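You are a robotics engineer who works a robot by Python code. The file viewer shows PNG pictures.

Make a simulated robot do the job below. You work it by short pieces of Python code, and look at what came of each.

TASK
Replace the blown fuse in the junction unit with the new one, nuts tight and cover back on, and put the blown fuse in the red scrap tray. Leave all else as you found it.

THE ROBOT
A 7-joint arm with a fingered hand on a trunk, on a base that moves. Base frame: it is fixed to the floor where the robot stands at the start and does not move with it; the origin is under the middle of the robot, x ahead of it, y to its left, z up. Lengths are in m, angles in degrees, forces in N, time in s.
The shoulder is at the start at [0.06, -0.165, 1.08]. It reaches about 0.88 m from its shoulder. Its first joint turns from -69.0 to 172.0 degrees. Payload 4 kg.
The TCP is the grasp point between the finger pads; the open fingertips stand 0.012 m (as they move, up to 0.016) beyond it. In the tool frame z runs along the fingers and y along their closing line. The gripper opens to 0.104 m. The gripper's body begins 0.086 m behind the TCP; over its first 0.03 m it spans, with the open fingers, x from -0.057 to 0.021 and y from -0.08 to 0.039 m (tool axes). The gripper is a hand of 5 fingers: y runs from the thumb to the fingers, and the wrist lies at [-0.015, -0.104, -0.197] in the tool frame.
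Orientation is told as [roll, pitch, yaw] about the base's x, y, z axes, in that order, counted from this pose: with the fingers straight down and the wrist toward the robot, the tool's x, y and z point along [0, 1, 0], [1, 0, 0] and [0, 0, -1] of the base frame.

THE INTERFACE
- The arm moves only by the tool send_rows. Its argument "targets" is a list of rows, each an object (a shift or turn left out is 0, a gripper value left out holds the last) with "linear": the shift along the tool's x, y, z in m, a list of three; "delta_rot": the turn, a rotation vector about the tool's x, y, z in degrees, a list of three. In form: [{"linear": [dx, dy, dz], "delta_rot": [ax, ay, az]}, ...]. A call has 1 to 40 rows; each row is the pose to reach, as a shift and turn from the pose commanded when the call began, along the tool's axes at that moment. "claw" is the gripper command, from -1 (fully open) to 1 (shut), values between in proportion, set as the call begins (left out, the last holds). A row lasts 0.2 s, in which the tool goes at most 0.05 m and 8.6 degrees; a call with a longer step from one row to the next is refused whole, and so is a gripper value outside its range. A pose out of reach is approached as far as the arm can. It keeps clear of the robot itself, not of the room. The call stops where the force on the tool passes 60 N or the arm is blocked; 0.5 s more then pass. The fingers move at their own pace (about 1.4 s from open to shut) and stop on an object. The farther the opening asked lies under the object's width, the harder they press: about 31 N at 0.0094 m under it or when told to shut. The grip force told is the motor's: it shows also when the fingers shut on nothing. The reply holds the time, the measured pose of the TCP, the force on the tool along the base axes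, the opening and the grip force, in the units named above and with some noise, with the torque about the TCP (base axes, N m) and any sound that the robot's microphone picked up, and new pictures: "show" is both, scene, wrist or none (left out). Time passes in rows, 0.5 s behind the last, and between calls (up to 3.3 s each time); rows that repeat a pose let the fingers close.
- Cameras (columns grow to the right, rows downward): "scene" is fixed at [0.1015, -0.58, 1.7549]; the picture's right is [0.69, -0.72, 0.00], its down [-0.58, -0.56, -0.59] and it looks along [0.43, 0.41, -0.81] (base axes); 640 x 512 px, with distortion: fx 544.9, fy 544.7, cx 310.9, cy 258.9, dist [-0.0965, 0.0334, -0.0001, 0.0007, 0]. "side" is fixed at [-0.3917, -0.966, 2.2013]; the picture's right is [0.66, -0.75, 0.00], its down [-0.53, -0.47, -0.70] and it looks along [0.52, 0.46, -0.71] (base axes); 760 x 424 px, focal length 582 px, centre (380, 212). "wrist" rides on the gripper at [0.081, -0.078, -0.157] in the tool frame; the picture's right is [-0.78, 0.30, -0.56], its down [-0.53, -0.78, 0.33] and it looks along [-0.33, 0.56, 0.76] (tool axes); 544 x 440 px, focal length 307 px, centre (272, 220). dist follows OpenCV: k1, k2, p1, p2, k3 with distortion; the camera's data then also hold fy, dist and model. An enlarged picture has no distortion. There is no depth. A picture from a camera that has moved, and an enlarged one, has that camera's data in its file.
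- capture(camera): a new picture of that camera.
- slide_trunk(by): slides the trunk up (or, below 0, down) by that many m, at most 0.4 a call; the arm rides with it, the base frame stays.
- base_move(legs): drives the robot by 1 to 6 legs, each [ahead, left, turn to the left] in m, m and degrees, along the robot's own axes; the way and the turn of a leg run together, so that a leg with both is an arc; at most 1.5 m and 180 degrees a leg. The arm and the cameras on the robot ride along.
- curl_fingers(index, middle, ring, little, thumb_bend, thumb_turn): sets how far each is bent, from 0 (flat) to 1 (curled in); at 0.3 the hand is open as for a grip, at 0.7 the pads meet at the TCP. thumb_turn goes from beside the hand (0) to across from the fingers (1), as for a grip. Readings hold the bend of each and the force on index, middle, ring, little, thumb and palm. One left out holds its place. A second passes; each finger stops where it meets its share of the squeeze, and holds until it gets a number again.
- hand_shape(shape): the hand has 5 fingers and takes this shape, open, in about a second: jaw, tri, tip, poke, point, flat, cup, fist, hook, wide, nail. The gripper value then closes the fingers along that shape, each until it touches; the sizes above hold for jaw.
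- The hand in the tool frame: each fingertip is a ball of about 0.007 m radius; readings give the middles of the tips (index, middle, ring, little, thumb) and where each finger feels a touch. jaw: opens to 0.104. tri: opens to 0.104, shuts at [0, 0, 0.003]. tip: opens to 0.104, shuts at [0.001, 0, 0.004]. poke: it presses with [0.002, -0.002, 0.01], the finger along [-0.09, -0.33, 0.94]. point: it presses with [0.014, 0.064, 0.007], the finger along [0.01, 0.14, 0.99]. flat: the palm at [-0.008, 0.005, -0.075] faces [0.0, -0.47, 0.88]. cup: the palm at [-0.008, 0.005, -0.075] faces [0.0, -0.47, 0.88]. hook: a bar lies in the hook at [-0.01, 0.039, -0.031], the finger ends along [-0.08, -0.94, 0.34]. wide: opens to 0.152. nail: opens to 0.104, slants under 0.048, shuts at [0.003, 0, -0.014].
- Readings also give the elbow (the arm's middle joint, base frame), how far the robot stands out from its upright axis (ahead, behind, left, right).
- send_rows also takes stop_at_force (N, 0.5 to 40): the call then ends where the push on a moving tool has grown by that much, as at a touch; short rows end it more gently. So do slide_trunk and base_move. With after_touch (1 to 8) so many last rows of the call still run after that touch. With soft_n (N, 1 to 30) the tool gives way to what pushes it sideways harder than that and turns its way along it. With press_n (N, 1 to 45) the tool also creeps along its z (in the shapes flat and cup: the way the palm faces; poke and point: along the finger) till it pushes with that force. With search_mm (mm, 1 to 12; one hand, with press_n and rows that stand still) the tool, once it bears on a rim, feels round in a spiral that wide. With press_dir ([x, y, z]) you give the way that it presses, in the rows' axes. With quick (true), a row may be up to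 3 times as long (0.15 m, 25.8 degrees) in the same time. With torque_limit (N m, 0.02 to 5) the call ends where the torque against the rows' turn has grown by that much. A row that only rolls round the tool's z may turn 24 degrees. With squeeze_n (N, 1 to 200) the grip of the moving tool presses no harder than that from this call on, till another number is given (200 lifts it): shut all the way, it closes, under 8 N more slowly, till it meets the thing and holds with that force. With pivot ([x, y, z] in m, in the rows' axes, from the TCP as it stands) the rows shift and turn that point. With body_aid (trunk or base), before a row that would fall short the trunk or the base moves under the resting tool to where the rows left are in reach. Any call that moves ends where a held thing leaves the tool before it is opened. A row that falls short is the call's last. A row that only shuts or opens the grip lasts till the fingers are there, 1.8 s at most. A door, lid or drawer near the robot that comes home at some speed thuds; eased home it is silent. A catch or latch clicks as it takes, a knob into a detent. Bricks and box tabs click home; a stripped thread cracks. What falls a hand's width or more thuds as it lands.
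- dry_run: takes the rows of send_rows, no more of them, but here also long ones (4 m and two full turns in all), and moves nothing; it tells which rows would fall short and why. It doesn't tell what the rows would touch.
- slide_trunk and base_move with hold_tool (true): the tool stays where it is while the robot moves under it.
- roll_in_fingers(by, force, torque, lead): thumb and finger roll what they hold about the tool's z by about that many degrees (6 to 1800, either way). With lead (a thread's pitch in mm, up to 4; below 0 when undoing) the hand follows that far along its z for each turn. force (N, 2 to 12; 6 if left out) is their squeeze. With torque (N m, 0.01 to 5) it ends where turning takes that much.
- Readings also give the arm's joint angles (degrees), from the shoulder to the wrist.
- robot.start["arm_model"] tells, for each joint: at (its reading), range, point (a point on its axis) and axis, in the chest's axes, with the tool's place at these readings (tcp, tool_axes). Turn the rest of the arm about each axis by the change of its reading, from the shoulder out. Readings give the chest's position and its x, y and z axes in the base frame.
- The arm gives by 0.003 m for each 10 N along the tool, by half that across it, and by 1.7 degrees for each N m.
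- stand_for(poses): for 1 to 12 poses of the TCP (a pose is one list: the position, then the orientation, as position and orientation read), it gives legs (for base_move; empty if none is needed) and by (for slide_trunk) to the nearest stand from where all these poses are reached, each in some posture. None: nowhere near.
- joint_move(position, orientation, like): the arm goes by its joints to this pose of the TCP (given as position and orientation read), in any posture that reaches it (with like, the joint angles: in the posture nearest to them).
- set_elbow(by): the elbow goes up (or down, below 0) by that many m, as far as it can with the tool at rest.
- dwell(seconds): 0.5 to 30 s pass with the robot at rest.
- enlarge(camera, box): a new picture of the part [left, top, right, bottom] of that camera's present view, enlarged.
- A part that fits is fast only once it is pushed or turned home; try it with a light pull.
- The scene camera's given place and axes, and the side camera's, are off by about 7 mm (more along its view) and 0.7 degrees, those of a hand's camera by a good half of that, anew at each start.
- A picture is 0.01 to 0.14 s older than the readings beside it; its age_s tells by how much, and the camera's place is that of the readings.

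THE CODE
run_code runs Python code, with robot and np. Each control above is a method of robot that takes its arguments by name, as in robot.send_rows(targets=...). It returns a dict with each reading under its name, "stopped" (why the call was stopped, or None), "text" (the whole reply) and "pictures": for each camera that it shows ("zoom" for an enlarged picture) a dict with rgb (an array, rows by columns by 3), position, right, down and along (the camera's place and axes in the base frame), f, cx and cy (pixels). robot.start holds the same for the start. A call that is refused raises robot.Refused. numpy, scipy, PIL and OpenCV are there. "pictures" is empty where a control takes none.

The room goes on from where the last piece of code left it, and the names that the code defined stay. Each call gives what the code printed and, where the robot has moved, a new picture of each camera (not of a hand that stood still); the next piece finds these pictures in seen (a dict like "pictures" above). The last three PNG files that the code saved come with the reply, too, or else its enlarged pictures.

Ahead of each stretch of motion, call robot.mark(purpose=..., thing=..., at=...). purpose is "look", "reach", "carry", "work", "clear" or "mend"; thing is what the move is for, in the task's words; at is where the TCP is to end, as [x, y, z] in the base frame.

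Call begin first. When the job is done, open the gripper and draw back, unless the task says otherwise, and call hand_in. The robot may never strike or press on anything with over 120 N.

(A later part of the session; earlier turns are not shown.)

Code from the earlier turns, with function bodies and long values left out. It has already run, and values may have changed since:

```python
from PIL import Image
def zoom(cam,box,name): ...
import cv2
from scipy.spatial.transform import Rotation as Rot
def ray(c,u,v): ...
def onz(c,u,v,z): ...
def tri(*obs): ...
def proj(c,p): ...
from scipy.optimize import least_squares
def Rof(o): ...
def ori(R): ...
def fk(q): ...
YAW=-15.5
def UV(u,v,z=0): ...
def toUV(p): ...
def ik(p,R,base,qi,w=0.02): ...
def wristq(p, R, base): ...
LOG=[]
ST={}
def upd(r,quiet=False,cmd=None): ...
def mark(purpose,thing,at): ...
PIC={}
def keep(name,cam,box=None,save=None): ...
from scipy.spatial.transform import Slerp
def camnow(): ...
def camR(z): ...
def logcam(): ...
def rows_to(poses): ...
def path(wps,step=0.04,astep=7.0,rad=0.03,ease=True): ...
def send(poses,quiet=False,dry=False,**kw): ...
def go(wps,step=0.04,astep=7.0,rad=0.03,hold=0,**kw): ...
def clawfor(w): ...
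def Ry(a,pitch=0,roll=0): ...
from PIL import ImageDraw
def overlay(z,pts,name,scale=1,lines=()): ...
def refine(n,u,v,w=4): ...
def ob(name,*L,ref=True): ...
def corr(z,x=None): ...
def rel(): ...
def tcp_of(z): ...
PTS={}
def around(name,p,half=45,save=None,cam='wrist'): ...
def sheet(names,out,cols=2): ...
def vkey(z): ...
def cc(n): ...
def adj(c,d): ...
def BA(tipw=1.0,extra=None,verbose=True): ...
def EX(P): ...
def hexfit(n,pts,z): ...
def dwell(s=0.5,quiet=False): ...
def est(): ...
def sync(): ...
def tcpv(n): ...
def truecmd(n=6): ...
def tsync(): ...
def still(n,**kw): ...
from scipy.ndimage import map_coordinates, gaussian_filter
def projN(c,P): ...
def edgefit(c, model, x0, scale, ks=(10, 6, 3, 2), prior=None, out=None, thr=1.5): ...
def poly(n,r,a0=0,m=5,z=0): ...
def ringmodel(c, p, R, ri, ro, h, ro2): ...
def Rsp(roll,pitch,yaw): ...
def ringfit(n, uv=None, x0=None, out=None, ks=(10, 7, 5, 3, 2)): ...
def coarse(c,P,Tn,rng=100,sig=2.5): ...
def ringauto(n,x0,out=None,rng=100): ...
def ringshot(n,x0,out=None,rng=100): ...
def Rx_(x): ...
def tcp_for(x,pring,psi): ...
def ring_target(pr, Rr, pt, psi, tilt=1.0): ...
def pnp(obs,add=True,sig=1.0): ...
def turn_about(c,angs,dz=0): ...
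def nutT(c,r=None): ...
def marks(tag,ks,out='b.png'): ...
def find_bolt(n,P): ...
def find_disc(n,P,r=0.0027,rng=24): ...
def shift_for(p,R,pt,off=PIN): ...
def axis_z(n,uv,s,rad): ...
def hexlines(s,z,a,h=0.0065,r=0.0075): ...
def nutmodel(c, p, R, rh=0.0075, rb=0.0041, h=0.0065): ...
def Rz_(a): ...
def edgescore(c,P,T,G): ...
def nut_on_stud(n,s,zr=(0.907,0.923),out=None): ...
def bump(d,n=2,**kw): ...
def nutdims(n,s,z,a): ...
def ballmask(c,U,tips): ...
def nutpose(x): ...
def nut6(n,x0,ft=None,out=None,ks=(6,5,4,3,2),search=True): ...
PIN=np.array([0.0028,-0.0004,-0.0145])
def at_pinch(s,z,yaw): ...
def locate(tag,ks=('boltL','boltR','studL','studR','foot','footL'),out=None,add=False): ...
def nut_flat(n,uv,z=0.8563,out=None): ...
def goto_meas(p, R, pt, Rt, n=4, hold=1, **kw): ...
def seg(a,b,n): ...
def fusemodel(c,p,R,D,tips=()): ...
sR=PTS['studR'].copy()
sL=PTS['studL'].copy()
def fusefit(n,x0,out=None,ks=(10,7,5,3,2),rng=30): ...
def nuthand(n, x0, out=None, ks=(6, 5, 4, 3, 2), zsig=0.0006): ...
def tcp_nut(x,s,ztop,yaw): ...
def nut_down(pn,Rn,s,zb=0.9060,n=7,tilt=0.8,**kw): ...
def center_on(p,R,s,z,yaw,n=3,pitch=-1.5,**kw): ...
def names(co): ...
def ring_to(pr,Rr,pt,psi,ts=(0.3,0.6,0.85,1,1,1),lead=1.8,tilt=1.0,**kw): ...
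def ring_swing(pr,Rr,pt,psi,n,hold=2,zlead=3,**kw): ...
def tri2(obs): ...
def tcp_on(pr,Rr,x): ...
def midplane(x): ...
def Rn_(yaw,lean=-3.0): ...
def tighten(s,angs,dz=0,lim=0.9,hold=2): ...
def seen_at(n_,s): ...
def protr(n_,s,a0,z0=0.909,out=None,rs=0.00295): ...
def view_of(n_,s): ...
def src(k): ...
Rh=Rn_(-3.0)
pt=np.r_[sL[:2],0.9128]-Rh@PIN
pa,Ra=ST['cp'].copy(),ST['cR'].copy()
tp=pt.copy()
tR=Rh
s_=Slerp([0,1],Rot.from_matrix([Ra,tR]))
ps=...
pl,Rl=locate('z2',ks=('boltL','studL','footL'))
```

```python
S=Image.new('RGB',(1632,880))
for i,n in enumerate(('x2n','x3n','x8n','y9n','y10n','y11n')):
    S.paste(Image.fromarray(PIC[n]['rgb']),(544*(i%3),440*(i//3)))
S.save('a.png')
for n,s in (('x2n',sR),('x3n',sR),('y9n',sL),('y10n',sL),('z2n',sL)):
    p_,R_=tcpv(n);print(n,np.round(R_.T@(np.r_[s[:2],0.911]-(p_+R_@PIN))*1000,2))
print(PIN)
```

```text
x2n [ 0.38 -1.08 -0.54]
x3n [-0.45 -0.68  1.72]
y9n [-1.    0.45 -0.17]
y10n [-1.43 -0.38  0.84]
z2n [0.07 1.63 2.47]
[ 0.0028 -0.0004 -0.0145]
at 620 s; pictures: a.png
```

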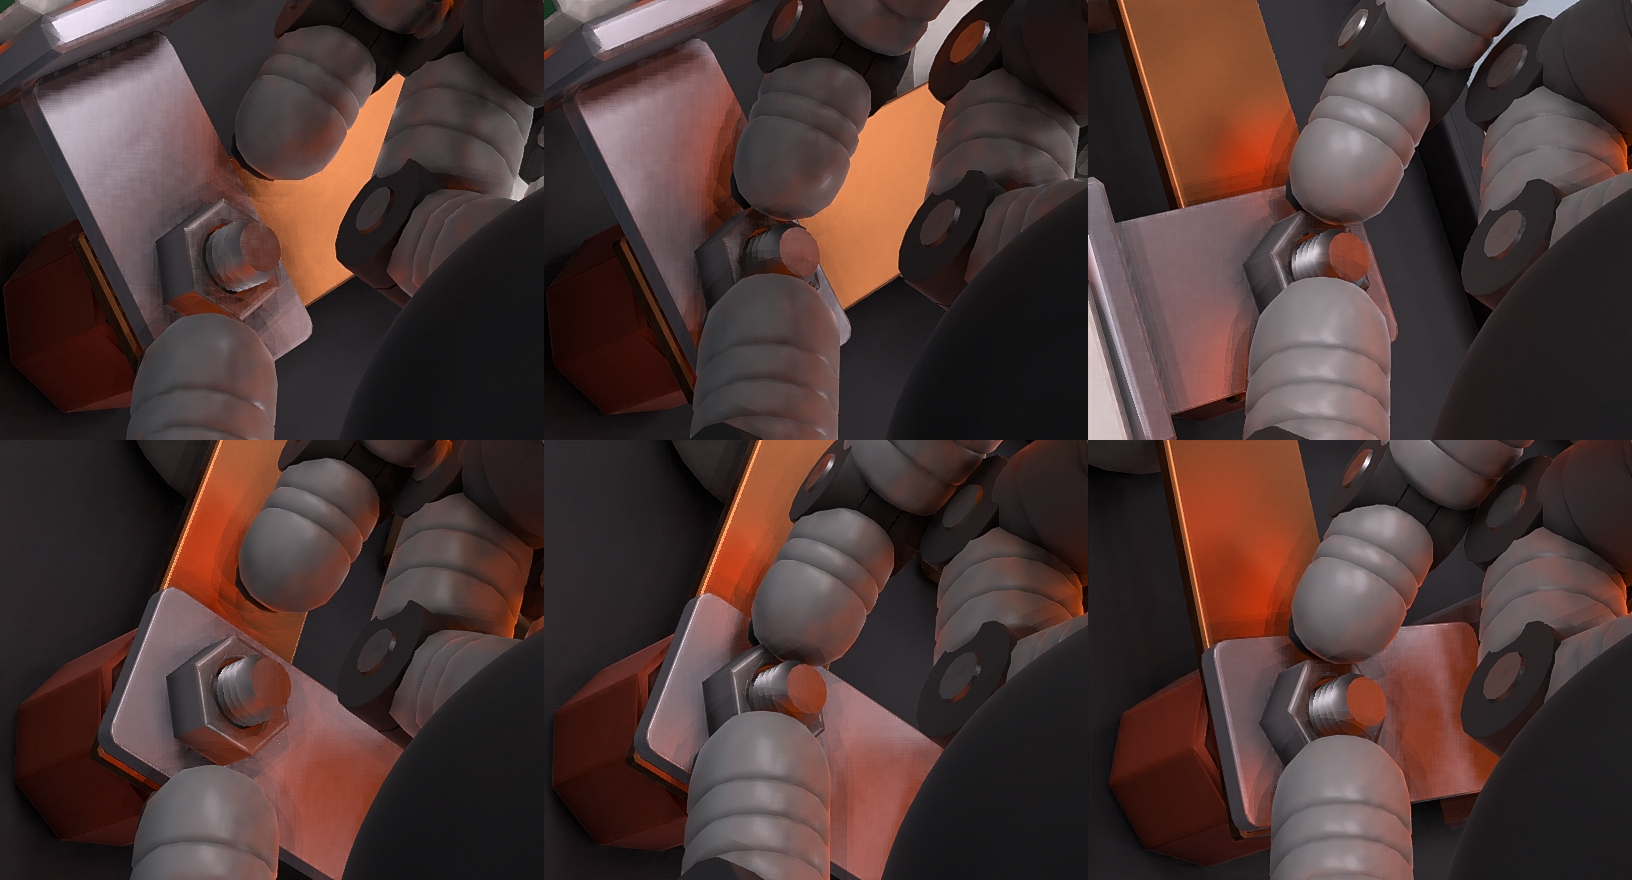

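```python
dd=Rl@np.array([-0.0002,0.0015,0.0021])
send([(ST['cp']+dd,ST['cR'])]*2)
pl,Rl=locate('z3',ks=('boltL','studL','footL'))
keep('z3n','wrist',[226,220,336,309],save='z3n.png')
print(np.round(Rl.T@(np.r_[sL[:2],0.911]-(pl+Rl@PIN))*1000,2))
```

```text
t 620.6 p [ 0.5799 -0.0525  0.8964] uv [0.5728 0.1044 0.8964] o [0.0, -2.5, -18.7] F [-0.6, 0.1, 0.4] T [0.05, 0.02, -0.01] w 0.0222 ff 0.0 stop None
    finger forces: [0.0, 0.0, 0.0, 0.1, 0.1, 0.0] | joint angles: [78.7, 52.4, -80.2, 125.3, 46.5, -84.5, 75.9] | joints allow a turn about the tool's z of: [100.0, -230.0]
found ['boltL', 'studL']
pnp [-0.1884  0.1019  0.8537] [-0.0103 -0.0189  0.0359] res [-0.3 -0.8  0.3  0.6]
tcp [0.5732 0.1041 0.896 ] [  0.1231  -2.523  -18.6384] pinch [0.5723 0.107  0.9104]
[ 0.53 -0.75 -0.59]
at 621 s; pictures: scene, wrist, side, z3n.png
```

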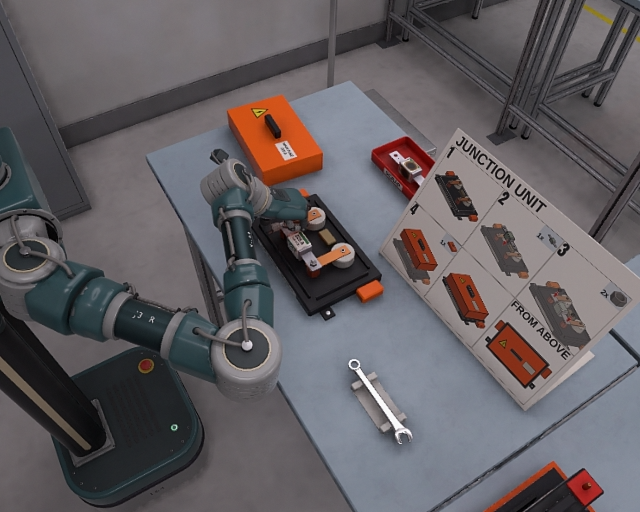

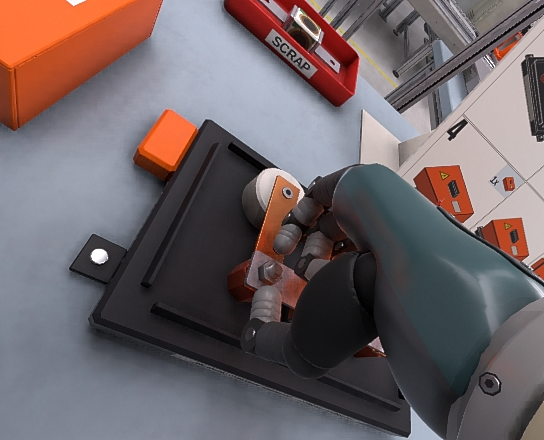

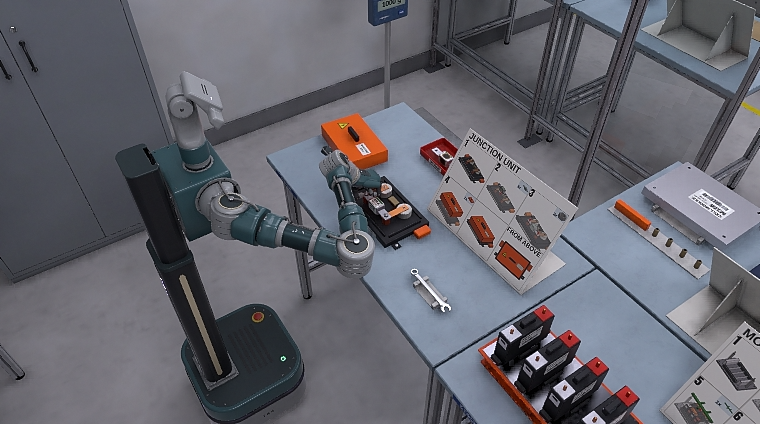

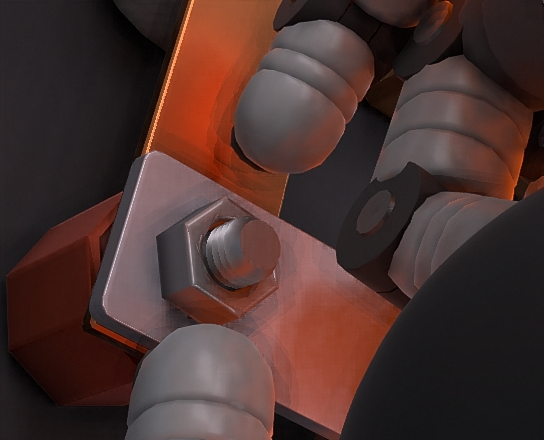

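```python
mark('work','left nut',ST['cp'])
p_=ST['cp']+Rl@np.array([0.0002,-0.0006,-0.0005])
r=send([(p_,ST['cR'])]*6,claw=1,squeeze_n=200)
keep('z4n','wrist',[226,220,336,309],save='z4n.png')
print(r['fingertips'][0],r['fingertips'][4])
if r['gripper_width']<0.0095 and not r['stopped'] and r['finger_force']>25:
    r=tighten(sL,list(-2.75*np.arange(1,13)),dz=-0.0015,lim=0.5)
    keep('z5n','wrist',[226,220,336,309],save='z5n.png')
```

```text
t 622.8 p [ 0.58   -0.0531  0.8986] uv [0.5731 0.1038 0.8986] o [0.0, -2.5, -18.7] F [1.6, -1.1, 1.9] T [-0.01, 0.01, -0.01] w 0.0054 ff 31.0 stop None
    mean force: [1.49, -0.82, 2.25] | finger forces: [27.5, 0.0, 0.1, 0.0, 25.9, 0.0] | touch: [[0.0002, 0.0056, -0.0076], -, -, -, [0.0011, -0.0082, -0.0081]] | joint angles: [78.9, 52.5, -80.1, 125.5, 46.7, -84.6, 75.8] | joints allow a turn about the tool's z of: [100.0, -230.0]
[0.0035, 0.0097, -0.0115] [0.0031, -0.013, -0.0146]
t 625.7 p [ 0.5775 -0.0527  0.8995] uv [0.5706 0.1035 0.8995] o [0.2, -2.6, -51.3] F [-3.6, -2.0, 5.3] T [0.06, 0.0, 0.16] w 0.0053 ff 31.1 stop None
    mean force: [-2.45, -1.32, 6.01] | finger forces: [30.6, 0.1, 0.1, 0.0, 32.6, 0.0] | touch: [[0.005, 0.0068, -0.0068], -, -, -, [0.005, -0.0081, -0.0073]] | joint angles: [81.3, 40.9, -82.4, 120.7, 47.2, -109.6, 106.7] | joints allow a turn about the tool's z of: [70.0, -270.0]
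[0.0031, 0.0104, -0.012] [-0.0002, -0.0132, -0.0152] nut torque [0.0108 0.0649 0.1511]
at 626 s; pictures: scene, wrist, side, z4n.png, z5n.png
```

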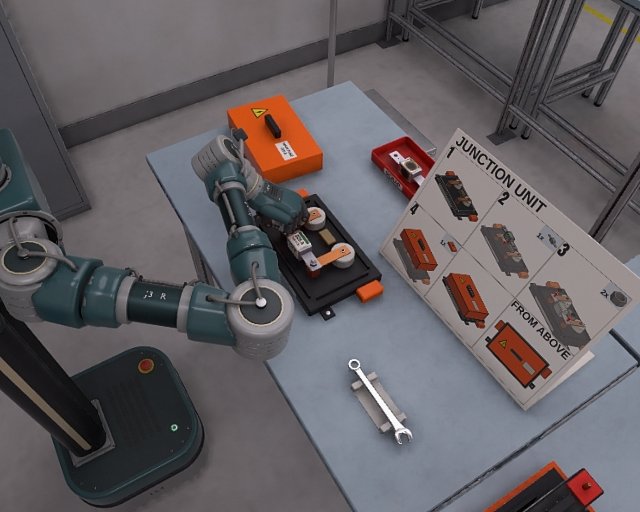

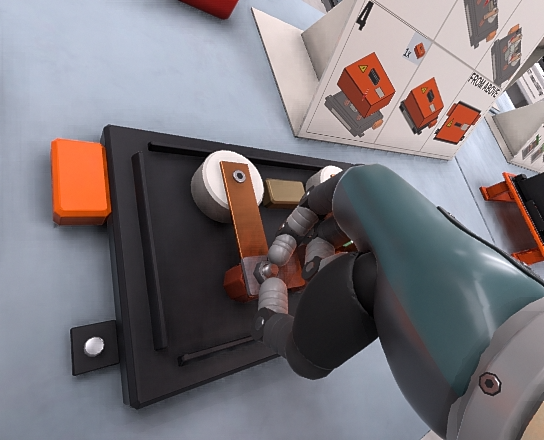

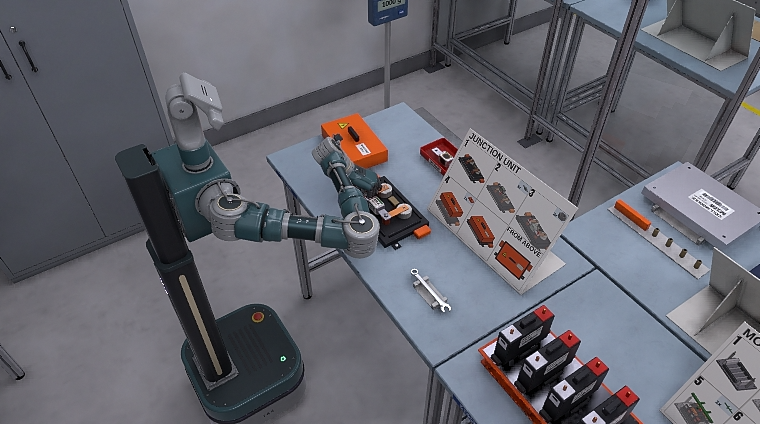

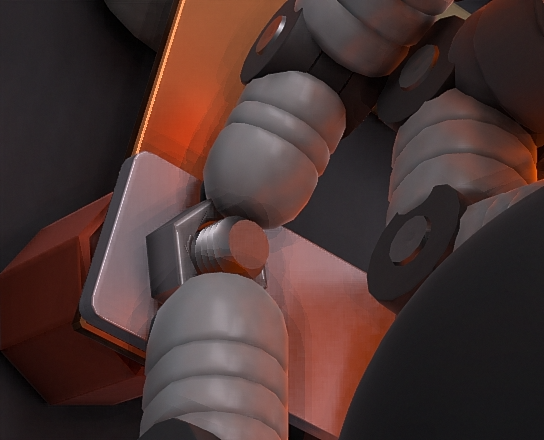

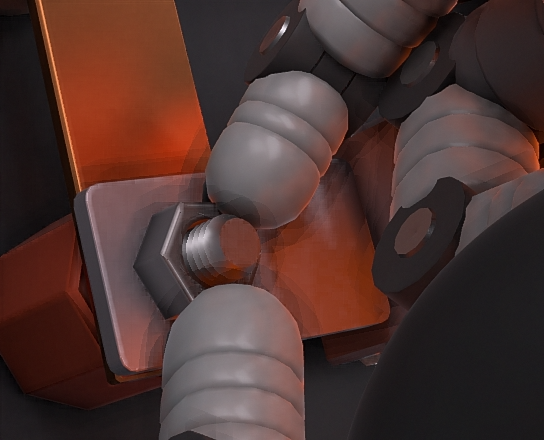

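```python
pl,Rl=locate('z6',ks=('boltL','studL','footL'))
around('z6n',np.r_[sL[:2],0.911],32);x=nut_on_stud('z6n',sL,zr=(0.908,0.910));x=protr('z6n',sL,x[1],out='z6_fit.png')
print(np.round(Rl.T@(np.r_[sL[:2],0.911]-(pl+Rl@PIN))*1000,2))
for l in LOG:
    if l['clock']>570 and l['finger_force']>10:
        t=l['text'].split('\n');print(l['clock'],l['gripper_width'],l['fingertips'][0],l['fingertips'][4],[x for x in t if x.split(':')[0] in('touch',)])
```

```text
found ['boltL', 'studL', 'footL']
pnp [0.3698 0.3082 0.2396] [ 0.0237 -0.0826 -0.1127] res [-0.6  0.2  1.7  0.8 -0.5 -1.2]
tcp [0.5702 0.1028 0.8982] [  0.2432  -2.648  -51.4835] pinch [0.571  0.1057 0.9127]
z6n nut top 0.9089 angle 30.3 0.43 64
z6n stand-out mm 5.616 angle 25.2 rs 2.96 0.24 85
[ 1.82 -0.71  1.64]
573.1 0.0072 [0.0053, 0.01, -0.013] [0.0011, -0.0135, -0.0152] ['touch: [[0.0031, 0.0043, -0.0084], -, -, -, [0.0026, -0.0082, -0.0092]]']
574.9 0.0064 [0.0043, 0.0094, -0.0131] [0.0011, -0.0128, -0.0152] ['touch: [[0.0, 0.0045, -0.0071], -, -, -, [-0.0005, -0.0089, -0.009]]']
576.6 0.0062 [0.0043, 0.0094, -0.0131] [0.0011, -0.0128, -0.0152] ['touch: [[-0.0001, 0.005, -0.0067], -, -, -, [0.0017, -0.0079, -0.0088]]']
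578.7 0.0062 [0.0043, 0.0094, -0.0131] [0.0022, -0.0116, -0.015] ['touch: [[-0.0001, 0.0049, -0.0072], -, -, -, [0.0025, -0.0083, -0.0095]]']
580.9 0.0062 [0.0043, 0.0094, -0.0131] [0.0016, -0.0131, -0.0147] ['touch: [[0.0005, 0.0049, -0.007], -, -, -, [0.0031, -0.0078, -0.0085]]']
582.1 0.0062 [0.0035, 0.0109, -0.0123] [0.0005, -0.0128, -0.0152] ['touch: [[-0.0004, 0.006, -0.0066], -, -, -, [0.0031, -0.0073, -0.008]]']
592.2 0.0065 [0.0044, 0.0098, -0.0127] [0.0008, -0.0123, -0.0151] ['touch: [[0.0014, 0.0049, -0.0084], -, -, -, [-0.0005, -0.0076, -0.0076]]']
595.1 0.0055 [0.0029, 0.0102, -0.012] [0.0013, -0.0119, -0.015] ['touch: [[-0.0012, 0.0045, -0.0074], -, -, -, [0.0022, -0.0079, -0.0079]]']
600.0 0.0123 [0.0029, 0.0128, -0.0134] [0.0019, -0.0154, -0.0144] ['touch: [[0.004, 0.0073, -0.009], -, -, -, [0.0071, -0.0098, -0.0075]]']
601.0 0.012 [0.0029, 0.0128, -0.0134] [0.0019, -0.0154, -0.0144] ['touch: [[0.0034, 0.0075, -0.0091], -, -, -, [0.0067, -0.0088, -0.0067]]']
603.5 0.0109 [0.003, 0.011, -0.0138] [0.0002, -0.0136, -0.0153] ['touch: [[0.0069, 0.0086, -0.0075], -, -, -, [0.0051, -0.0106, -0.0088]]']
611.0 0.0067 [0.0042, 0.0097, -0.013] [0.0041, -0.0126, -0.0158] ['touch: [[-0.0006, 0.0047, -0.0076], -, -, -, [-0.0001, -0.0082, -0.0076]]']
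612.0 0.0067 [0.0024, 0.0109, -0.013] [0.0041, -0.0126, -0.0158] ['touch: [[-0.0002, 0.0045, -0.008], -, -, -, [-0.0002, -0.008, -0.008]]']
614.9 0.006 [0.0038, 0.0108, -0.0122] [-0.0035, -0.0124, -0.0151] ['touch: [[0.0, 0.0058, -0.0072], -, -, -, [-0.0001, -0.0096, -0.0079]]']
622.8 0.0054 [0.0035, 0.0097, -0.0115] [0.0031, -0.013, -0.0146] ['touch: [[0.0002, 0.0056, -0.0076], -, -, -, [0.0011, -0.0082, -0.0081]]']
625.7 0.0053 [0.0031, 0.0104, -0.012] [-0.0002, -0.0132, -0.0152] ['touch: [[0.005, 0.0068, -0.0068], -, -, -, [0.005, -0.0081, -0.0073]]']
at 626 s; pictures: z6_fit.png
```

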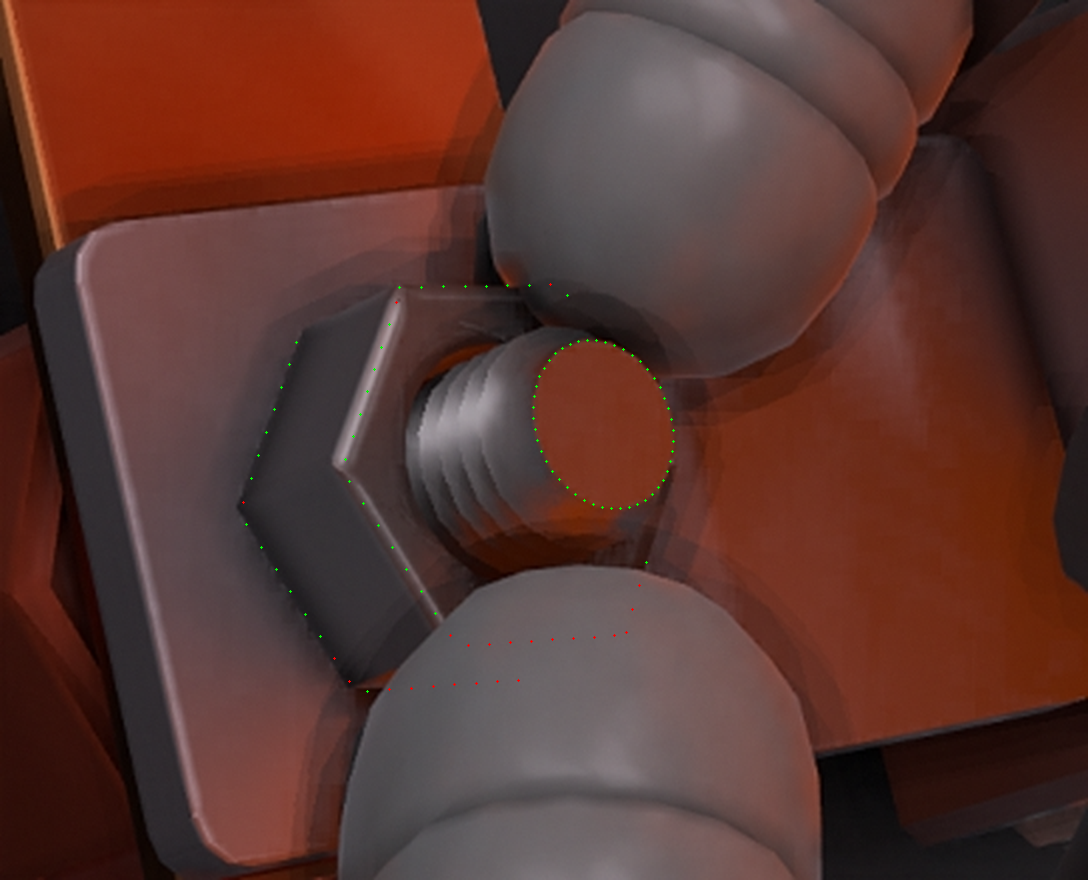

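```python
keep('s_cov','scene',[215,85,345,189],'a.png')
S=Image.new('RGB',(1632,880))
for i,n in enumerate(('w6','w6b','w7','w9','w9b','w8')):
    S.paste(Image.fromarray(PIC[n]['rgb']),(544*(i%3),440*(i//3)))
S.save('b.png')
Image.fromarray(PIC['zs']['rgb']).save('c.png')
for l in LOG:
    if l['clock']<24:
        t=l['text'].split('\n');print(l['clock'],toUV(l['position']),l['orientation'],l['wrist_force'],l['gripper_width'],[x for x in t if x.split(':')[0] in('touch','sound','sounds','stopped')])
```

```text
2.1 [0.3272 0.3849 0.9909] [0.0, 0.2, -15.2] [-0.3, -0.2, 0.7] 0.1035 []
5.5 [0.6028 0.0581 0.9847] [-0.1, -0.1, -15.6] [0.1, -0.4, 0.7] 0.0543 []
6.6 [0.6022 0.0546 0.9551] [-0.1, -0.1, -15.6] [0.2, 1.1, -0.7] 0.0543 []
8.6 [0.6048 0.0546 0.9369] [-0.1, -0.1, -15.6] [-0.1, -0.7, 0.1] 0.0548 ['touch: [[0.0104, 0.037, 0.0114], -, -, -, -]']
10.1 [0.604  0.0542 0.9409] [-0.1, -0.1, -15.6] [1.1, -0.2, 0.2] 0.0196 ['touch: [[0.006, 0.0086, 0.0046], [-0.0115, 0.0085, 0.0036], -, -, -]']
11.2 [0.6043 0.0538 0.9407] [-0.1, -0.1, -15.4] [2.3, -1.4, 0.9] 0.0084 ['touch: [[0.0067, 0.008, 0.0044], [-0.01, 0.008, 0.0042], [-0.0273, 0.0075, 0.0006], -, [0.0002, -0.009, 0.0024]]']
13.6 [0.6033 0.0536 1.0149] [0.0, 0.0, -15.5] [-0.6, 0.2, -2.7] 0.0074 ['touch: [[0.0084, 0.008, 0.0041], [-0.0102, 0.0068, 0.0049], [-0.0269, 0.0068, 0.0021], -, [0.0014, -0.0076, 0.003]]']
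16.7 [0.6888 0.3838 0.9472] [0.0, -0.1, -15.5] [0.4, -0.8, -1.9] 0.0074 ['touch: [[0.0079, 0.0087, 0.0043], [-0.01, 0.0069, 0.0045], [-0.027, 0.006, 0.0018], -, [0.001, -0.0079, 0.0031]]']
18.4 [0.688  0.3862 0.9277] [-0.2, -0.3, -15.5] [-0.5, 0.7, -0.2] 0.0076 ['touch: [[0.006, 0.0079, 0.0047], [-0.0095, 0.0078, 0.0035], [-0.0273, 0.0052, 0.0], -, [0.0007, -0.0078, 0.0021]]']
19.0 [0.6907 0.3845 0.927 ] [0.0, 0.2, -15.3] [-0.3, 0.0, 0.7] 0.0076 ['touch: [[0.006, 0.0082, 0.0047], [-0.0091, 0.0071, 0.0039], [-0.0271, 0.0051, 0.0001], -, [0.0015, -0.0079, 0.0023]]']
21.0 [0.689  0.3833 0.9253] [0.1, 0.3, -15.4] [-0.4, 0.4, 0.1] 0.0496 []
at 626 s; pictures: a.png, b.png, c.png
```

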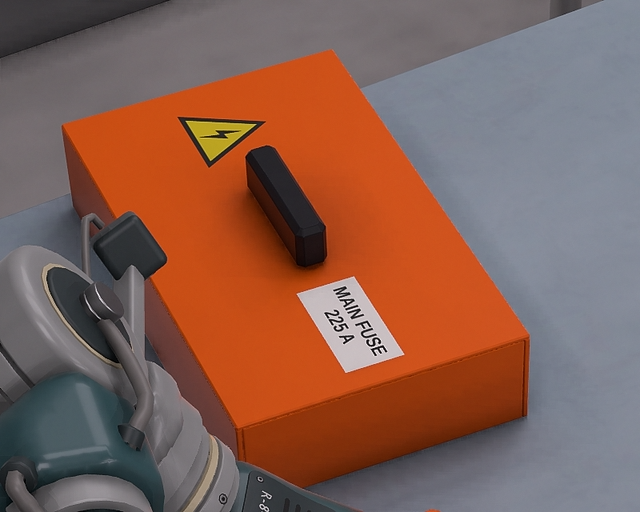

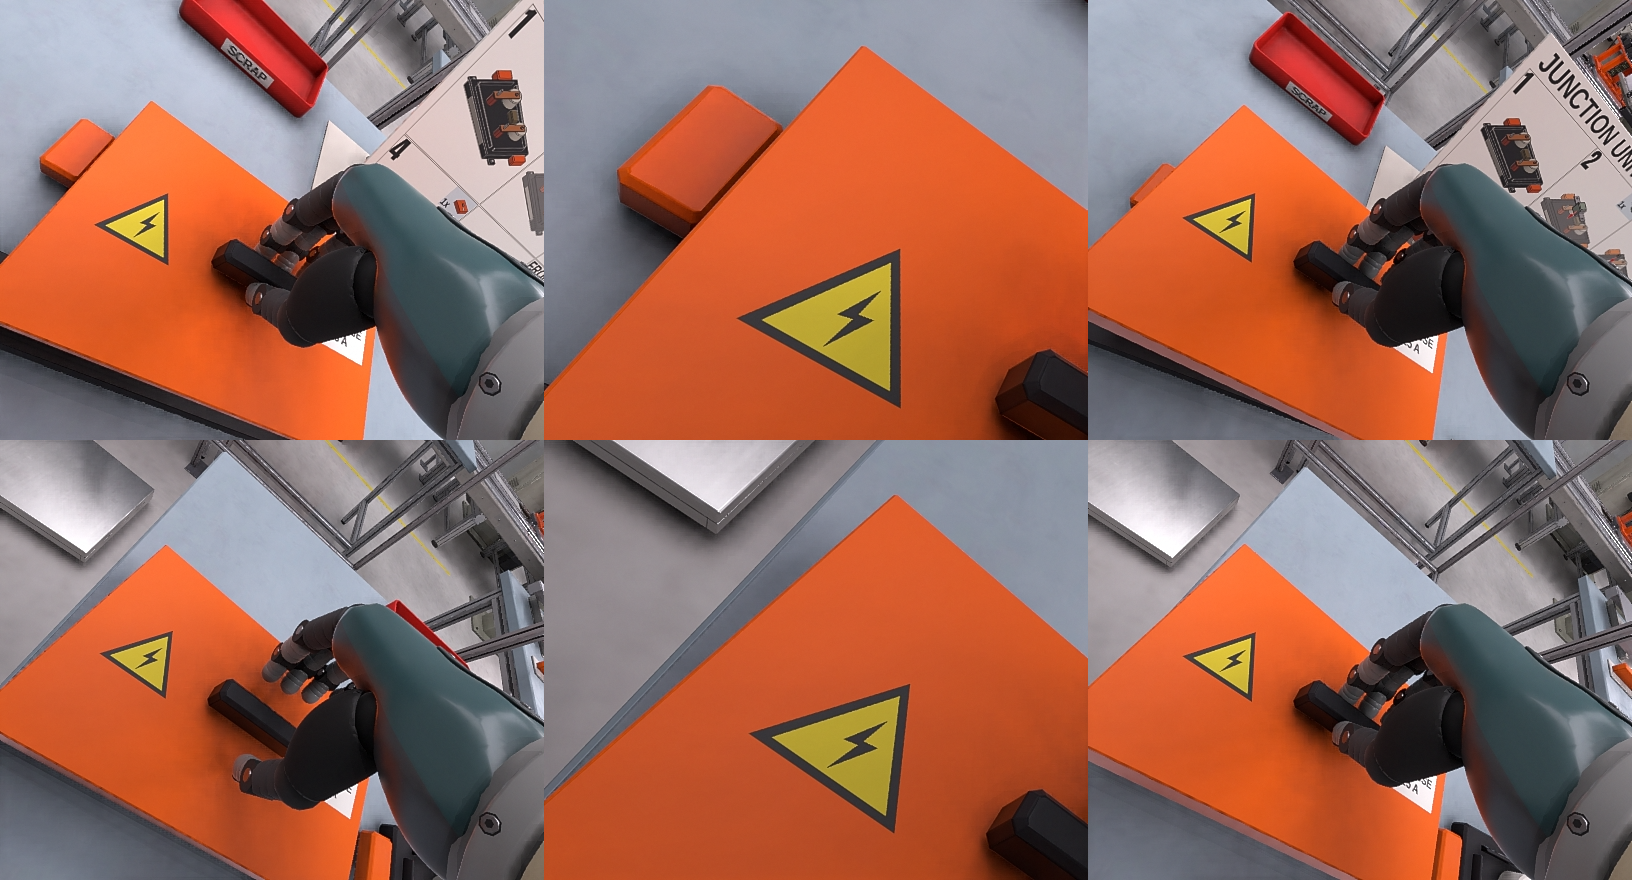

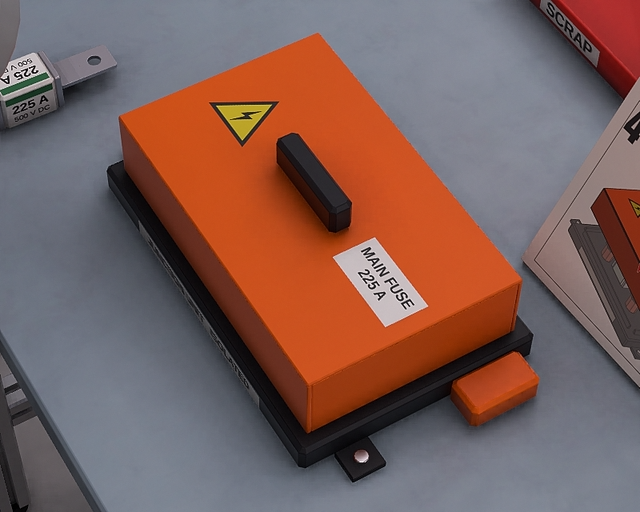

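```python
print({k:toUV(v) for k,v in PTS.items()})
print(list(PIC.keys())[:50])
```

```text
{'t1': array([0.6248, 0.1297, 0.9257]), 't2': array([0.5847, 0.1518, 0.926 ]), 't3': array([0.5847, 0.1078, 0.926 ]), 'FL': array([0.6775, 0.1712, 0.9252]), 'sTL': array([0.865 , 0.1681, 0.8749]), 'sBL': array([0.8648, 0.1681, 0.8589]), 'sTR': array([0.8651, 0.0983, 0.875 ]), 'sBR': array([0.865 , 0.0982, 0.8592]), 'nfFar': array([0.5572, 0.2755, 0.8687]), 'nfNear': array([0.4454, 0.2777, 0.8687]), 'studL': array([0.5715, 0.1075, 0.9146]), 'studR': array([ 0.5717, -0.0042,  0.9146]), 'boltL': array([0.6394, 0.1077, 0.9018]), 'boltR': array([ 0.6396, -0.0041,  0.9017]), 'foot': array([ 0.5538, -0.09  ,  0.8585]), 'ring0': array([ 0.5343, -0.212 ,  0.8737]), 'cuR1': array([0.651 , 0.0066, 0.8995]), 'cuR2': array([ 0.6511, -0.0146,  0.8994]), 'nR1': array([0.5672, 0.0018, 0.9101]), 'nR2': array([0.5743, 0.0028, 0.91  ]), 'nR3': array([ 0.5643, -0.0046,  0.9104]), 'nL0': array([0.5788, 0.1083, 0.9088]), 'nL1': array([0.5746, 0.1141, 0.9088]), 'nL2': array([0.5672, 0.1134, 0.909 ]), 'footL': array([0.5542, 0.1935, 0.8582])}
['w0a', 'w0b', 'w0', 'w1', 's1', 's_unit', 's_span', 's_fuse', 's_tray', 'w1a', 'd_span', 's_handle', 'd_handle', 'w2', 'w2a', 'w2b', 'w2c', 'w2d', 'w2e', 'zs', 'w3', 'w3a', 'w3c', 'w4a', 'w4', 'w4b', 'w4c', 'w5', 'w5a', 'w5b', 'w6', 'w6b', 'w7', 'w7b', 'w8', 's_in', 's_nutL', 's_nutR', 's_base', 'w9', 'w9b', 'w10', 'w10L', 'w10R', 'w10m', 'w11', 'w11L', 'w11R', 'w11m', 'w11bl']
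at 626 s; pictures: none, as the robot has not moved
```

```python
RU=Rot.from_euler('z',YAW,degrees=True).as_matrix()
CV=dict(a=0.0735,b=0.119,h=0.055,lab=(-0.0175,0.0175,-0.104,-0.052))
def cover_local(a,b,lab,h=None):
    L=[];cs=[(-a,-b),(a,-b),(a,b),(-a,b)]
    for i in range(4): L.append(seg(np.r_[cs[i],0],np.r_[cs[(i+1)%4],0],40))
    tr=[(0.020,0.078),(-0.020,0.100),(-0.020,0.056)]
    for i in range(3): L.append(seg(np.r_[tr[i],0.0002],np.r_[tr[(i+1)%3],0.0002],16))
    cs2=[(lab[0],lab[2]),(lab[1],lab[2]),(lab[1],lab[3]),(lab[0],lab[3])]
    for i in range(4): L.append(seg(np.r_[cs2[i],0.0002],np.r_[cs2[(i+1)%4],0.0002],10))
    return np.concatenate([l[0] for l in L]),np.concatenate([l[1] for l in L])
def cov_pose(x): return UV(*x[:3]),RU@Rot.from_euler('xyz',x[3:6],degrees=True).as_matrix()
def cov_model(x,_=None,dims=None):
    d=dims if dims is not None else [CV['a'],CV['b'],*CV['lab']]
    P,T=cover_local(d[0],d[1],d[2:6]);p,R=cov_pose(x);return P@R.T+p,T@R.T,np.ones(len(P),bool)
z=corr(PIC['zs']);print('label',[toUV(onz(z,*p,0.926))-[0.6047,0.0517,0] for p in [(333,256),(375,237),(428,307),(386,327)]])
print('corners',[toUV(onz(z,*p,0.9258))-[0.6047,0.0517,0] for p in [(319,33),(119,117),(311,384),(521,280)]])
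z=corr(PIC['s_cov'])
for zz in (0.905,0.91,0.915):
    Cc=np.array([toUV(onz(z,*p,zz)) for p in [(331,50),(62,125),(239,429),(529,336)]]);print(zz,Cc.mean(0),np.linalg.norm(Cc[0]-Cc[1]),np.linalg.norm(Cc[1]-Cc[2]),np.degrees(np.arctan2(*(Cc[0]+Cc[3]-Cc[1]-Cc[2])[[1,0]])))
print(tri((z,529,336),(dict(z),529,336)) if 0 else '', toUV(onz(z,527,415,0.851)))
```

```text
label [array([-0.0153, -0.0476,  0.926 ]), array([ 0.0142, -0.048 ,  0.926 ]), array([ 0.0136, -0.1084,  0.926 ]), array([-0.0155, -0.1082,  0.926 ])]
corners [array([0.0733, 0.1184, 0.9258]), array([-0.0758,  0.1184,  0.9258]), array([-0.0735, -0.1202,  0.9258]), array([ 0.0724, -0.1196,  0.9258])]
0.905 [0.6877 0.3799 0.905 ] 0.14791199325834387 0.24025794345510998 -5.589893452463743
0.91 [0.6851 0.3746 0.91  ] 0.1470420311266928 0.23884483753969413 -5.58989345246375
0.915 [0.6825 0.3692 0.915 ] 0.14617206899504193 0.2374317316242783 -5.58989345246374
 [0.7511 0.2562 0.851 ]
at 626 s; pictures: none, as the robot has not moved
```

```python
def multifit(names,model,x0,scale,ks=(8,5,3,2),prior=None,out=None,thr=2.0):
    cs=[cc(n) for n in names];ims=[gaussian_filter(c['rgb'].astype(float),(0.9,0.9,0)) for c in cs];x=np.array(x0,float)
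    for k in ks:
        D_=[]
        for c,im in zip(cs,ims):
            H,W=im.shape[:2];P,Tn,vis=model(x,c);U=projN(c,P);D=projN(c,P+Tn*1e-5)-U;D/=np.linalg.norm(D,axis=1)[:,None];N=np.c_[-D[:,1],D[:,0]]
            s=np.arange(-k-0.5,k+0.51,0.25);S=U[:,None,:]+s[None,:,None]*N[:,None,:]
            v=np.mean([np.stack([map_coordinates(im[...,ch],[S[...,1]+a*D[:,None,1]-0.5,S[...,0]+a*D[:,None,0]-0.5],order=1,mode='nearest') for ch in range(3)],-1) for a in (-1.5,0,1.5)],0)
            g=np.linalg.norm(v[:,4:]-v[:,:-4],axis=2);sm=s[2:-2];j=(g*np.exp(-0.5*(sm/(1.2*k))**2)).argmax(1);gm=g[np.arange(len(j)),j]
            ok=vis&(gm>thr)&(j>0)&(j<len(sm)-1)&(U[:,0]>2)&(U[:,0]<W-2)&(U[:,1]>2)&(U[:,1]<H-2)&(((P-c['position'])@c['along'])>0.02)
            D_.append((U+sm[j][:,None]*N,N,np.clip(gm/8,0.3,1),ok))
        def f(y):
            e=np.concatenate([(np.sum((projN(c,model(y,c)[0])-Tg)*N,1)*w)[ok] for c,(Tg,N,w,ok) in zip(cs,D_)])
            return np.r_[e,prior(y)] if prior else e
        so=least_squares(f,x,x_scale=scale,loss='cauchy',f_scale=0.6);x=so.x
    n=sum(d[3].sum() for d in D_)
    if out:
        W_=max(c['rgb'].shape[1] for c in cs);H_=max(c['rgb'].shape[0] for c in cs);nc=min(3,len(cs));S=Image.new('RGB',(W_*nc,H_*((len(cs)+nc-1)//nc)))
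        for i,(c,d_) in enumerate(zip(cs,D_)):
            I=Image.fromarray(c['rgb']);d=ImageDraw.Draw(I);P,Tn,vis=model(x,c)
            for (u,v),o,vv in zip(projN(c,P),d_[3],vis):
                if vv: d.ellipse([u-1.2,v-1.2,u+0.2,v+0.2],fill=(0,255,0) if o else (0,0,255))
            S.paste(I,(W_*(i%nc),H_*(i//nc)))
        S.save(out)
    return x,round(float(np.median(np.abs(so.fun[:n]))),2),int(n)
# hand outline in the plain wrist picture (jaw), to leave out
HANDPOLY=np.array([(352,158),(320,175),(280,200),(255,235),(240,300),(275,345),(330,350),(375,335),(400,400),(440,440),(544,440),(544,275),(440,195),(385,160)],np.float32)
def handfree(c,P):
    if c['cam']!='wrist': return np.ones(len(P),bool)
    q=(P-c['position'])@camR(c);U=np.c_[272+307*q[:,0]/q[:,2],220+307*q[:,1]/q[:,2]]
    return np.array([cv2.pointPolygonTest(HANDPOLY,(float(u),float(v)),False)<0 for u,v in U])
def m_dims(x,c):
    P,T,v=cov_model(np.r_[x[:3],0,0,x[3]],dims=x[4:10]);return P,T,(handfree(c,P) if VIS else v)
def vis_cached(model):
    cache={}
    def m(x,c):
        P,T,v=model(x,c);k=id(c)
        if k not in cache: cache[k]=handfree(c,P)
        return P,T,v&cache[k]
    return m
VIS=False
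x,e,n=multifit(['w4','w4b','w2','w2b','w3a','zs'],vis_cached(m_dims),[0.6047,0.0517,0.9258,0,0.0735,0.119,-0.0148,0.0148,-0.108,-0.048],[1e-3]*3+[1]+[1e-3]*6,ks=(5,3,2,2),out='a.png')
print(x,e,n)
CV.update(a=x[4],b=x[5],lab=tuple(x[6:10]));SEAT=np.r_[x[:3],0,0,x[3]]
x,e,n=multifit(['w9','w9b'],vis_cached(cov_model),[0.688,0.381,0.906,0,0,-5.6],[1e-3]*3+[1]*3,ks=(14,8,4,3,2),out='b.png');print(x,e,n)
x,e,n=multifit(['w9','w9b','s_cov'],vis_cached(cov_model),x,[1e-3]*3+[1]*3,ks=(8,4,3,2),out='b.png');print(x,e,n);PARKED=x
```

```text
[ 0.6044  0.0518  0.9255 -0.2949  0.0749  0.1199 -0.0151  0.015  -0.1081
 -0.0478] 0.48 747
[ 0.6893  0.3825  0.9027  0.3802  1.069  -5.6069] 0.24 257
[ 0.6893  0.3825  0.903   0.1932  0.8343 -5.6284] 0.27 495
at 626 s; pictures: a.png, b.png
```

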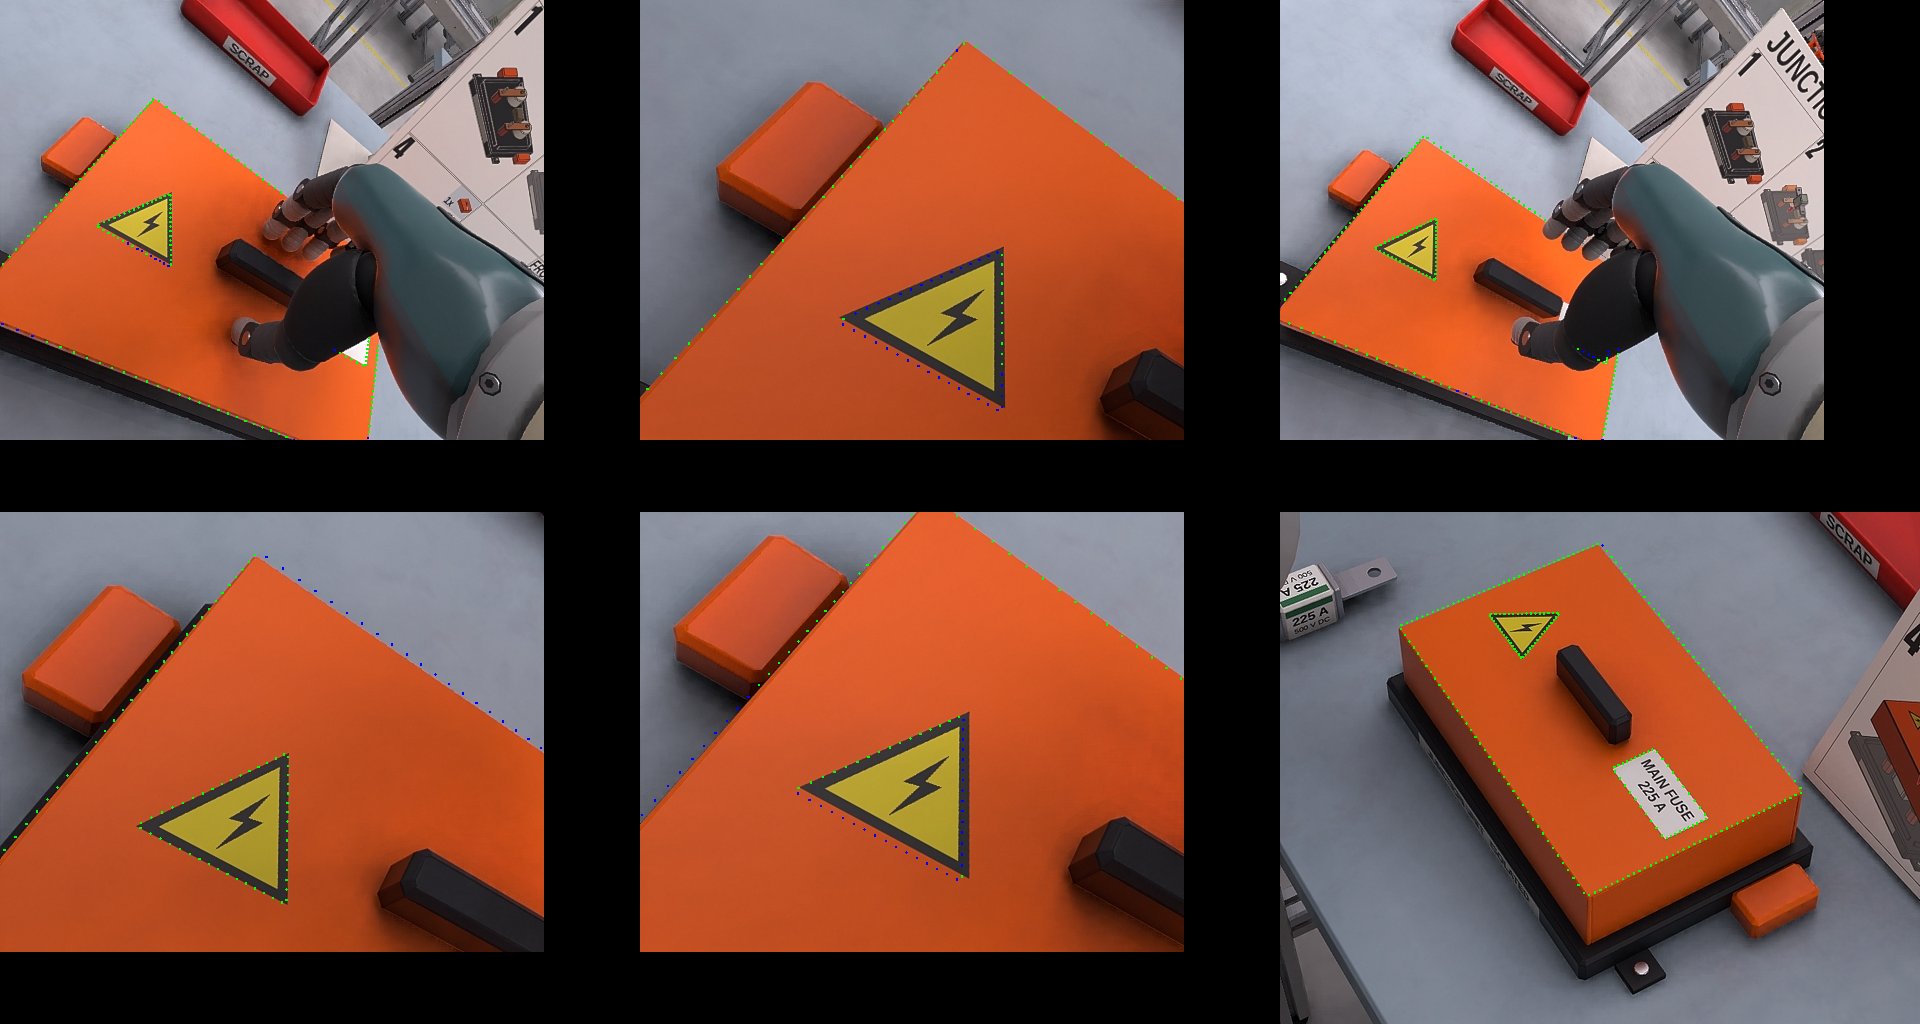

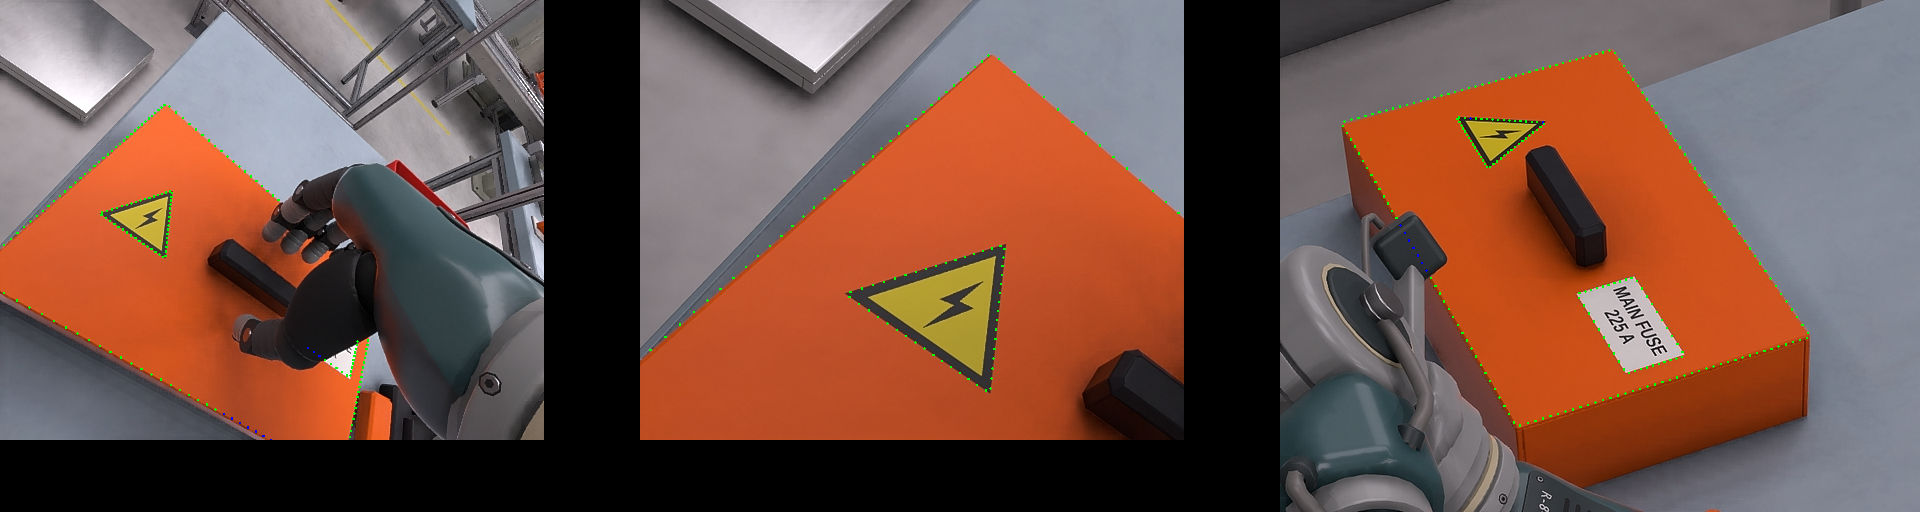

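```python
CV.update(a=0.075,b=0.120,lab=(-0.015,0.015,-0.108,-0.048))
def inhand(names,x0,ks=(12,7,4,3,2),out=None,quiet=False):
    x,e,n=multifit(names,vis_cached(cov_model),x0,[1e-3]*3+[1]*3,ks=ks,out=out)
    p,R=tcpv(names[0]);pc,Rc=cov_pose(x);t=R.T@(pc-p);Rr=R.T@Rc
    if not quiet: print(names,np.round(x,4),e,n,'| in hand',np.round(t*1000,1),np.round(Rot.from_matrix(Ry(0)@Rr@RU.T).as_rotvec(degrees=True)@RU,2))
    return x,t,Rr
inhand(['w2','w2b'],SEAT);inhand(['w3','w3a'],SEAT);inhand(['w4','w4b'],SEAT);inhand(['w5','w5b'],SEAT);inhand(['w6','w6b'],SEAT)
inhand(['w7','w7b'],[0.6047,0.0517,0.995,0,0,-5],ks=(25,12,7,4,3,2),out='a.png');inhand(['w8'],[0.689,0.3825,0.925,0,0,-5]);inhand(['w9','w9b'],PARKED)
inhand(['zs'],SEAT) if 0 else print(multifit(['zs'],cov_model,SEAT,[1e-3]*3+[1]*3,ks=(4,3,2),prior=lambda y:[y[3]*30,y[4]*30,(y[2]-0.9258)*1e5]))
keep('rb0','wrist',save='b.png');keep('rb1','wrist',[90,110,250,239],save='c.png');keep('rb2','wrist',[100,290,290,440],save='d.png')
```

```text
['w2', 'w2b'] [0.6033 0.0512 0.9253 1.1471 0.9622 0.0965] 0.24 229 | in hand [-7.   1.  58.6] [1.39 1.01 0.22]
['w3', 'w3a'] [0.6043 0.0506 0.9269 0.9268 0.7215 0.1946] 0.22 193 | in hand [-3.3  0.8 30.3] [1.1  0.75 0.27]
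['w4', 'w4b'] [0.6043 0.0515 0.9264 0.7241 0.9579 0.1455] 0.25 219 | in hand [-3.5 -0.4 11.2] [0.91 1.   0.31]
['w5', 'w5b'] [0.605  0.0509 0.9254 0.51   1.1335 0.068 ] 0.3 247 | in hand [-1.9  0.6 15.3] [0.64 1.19 0.19]
['w6', 'w6b'] [0.6031 0.0512 0.9258 0.8899 0.7755 0.2053] 0.24 199 | in hand [-2.3 -0.6 14.6] [0.93 1.02 0.15]
['w7', 'w7b'] [ 0.6033  0.0542  0.9888  0.8875  0.8474 -3.5115] 0.27 227 | in hand [ 1.3 -0.2 26.7] [ 0.98  0.86 -3.58]
['w8'] [ 0.6877  0.3844  0.9234  3.8938  4.2782 -3.2312] 0.25 166 | in hand [ 0.1 -0.7 24.2] [ 4.03  4.27 -3.42]
['w9', 'w9b'] [ 0.6894  0.3824  0.9024  0.3589  1.0399 -5.6084] 0.25 257 | in hand [-1.3  0.9 22.9] [ 0.21  0.73 -5.56]
(array([0.6063, 0.0555, 0.9198, 0.3695, 0.2632, 0.205 ]), 0.23, 248)
at 626 s; pictures: b.png, c.png, d.png
```

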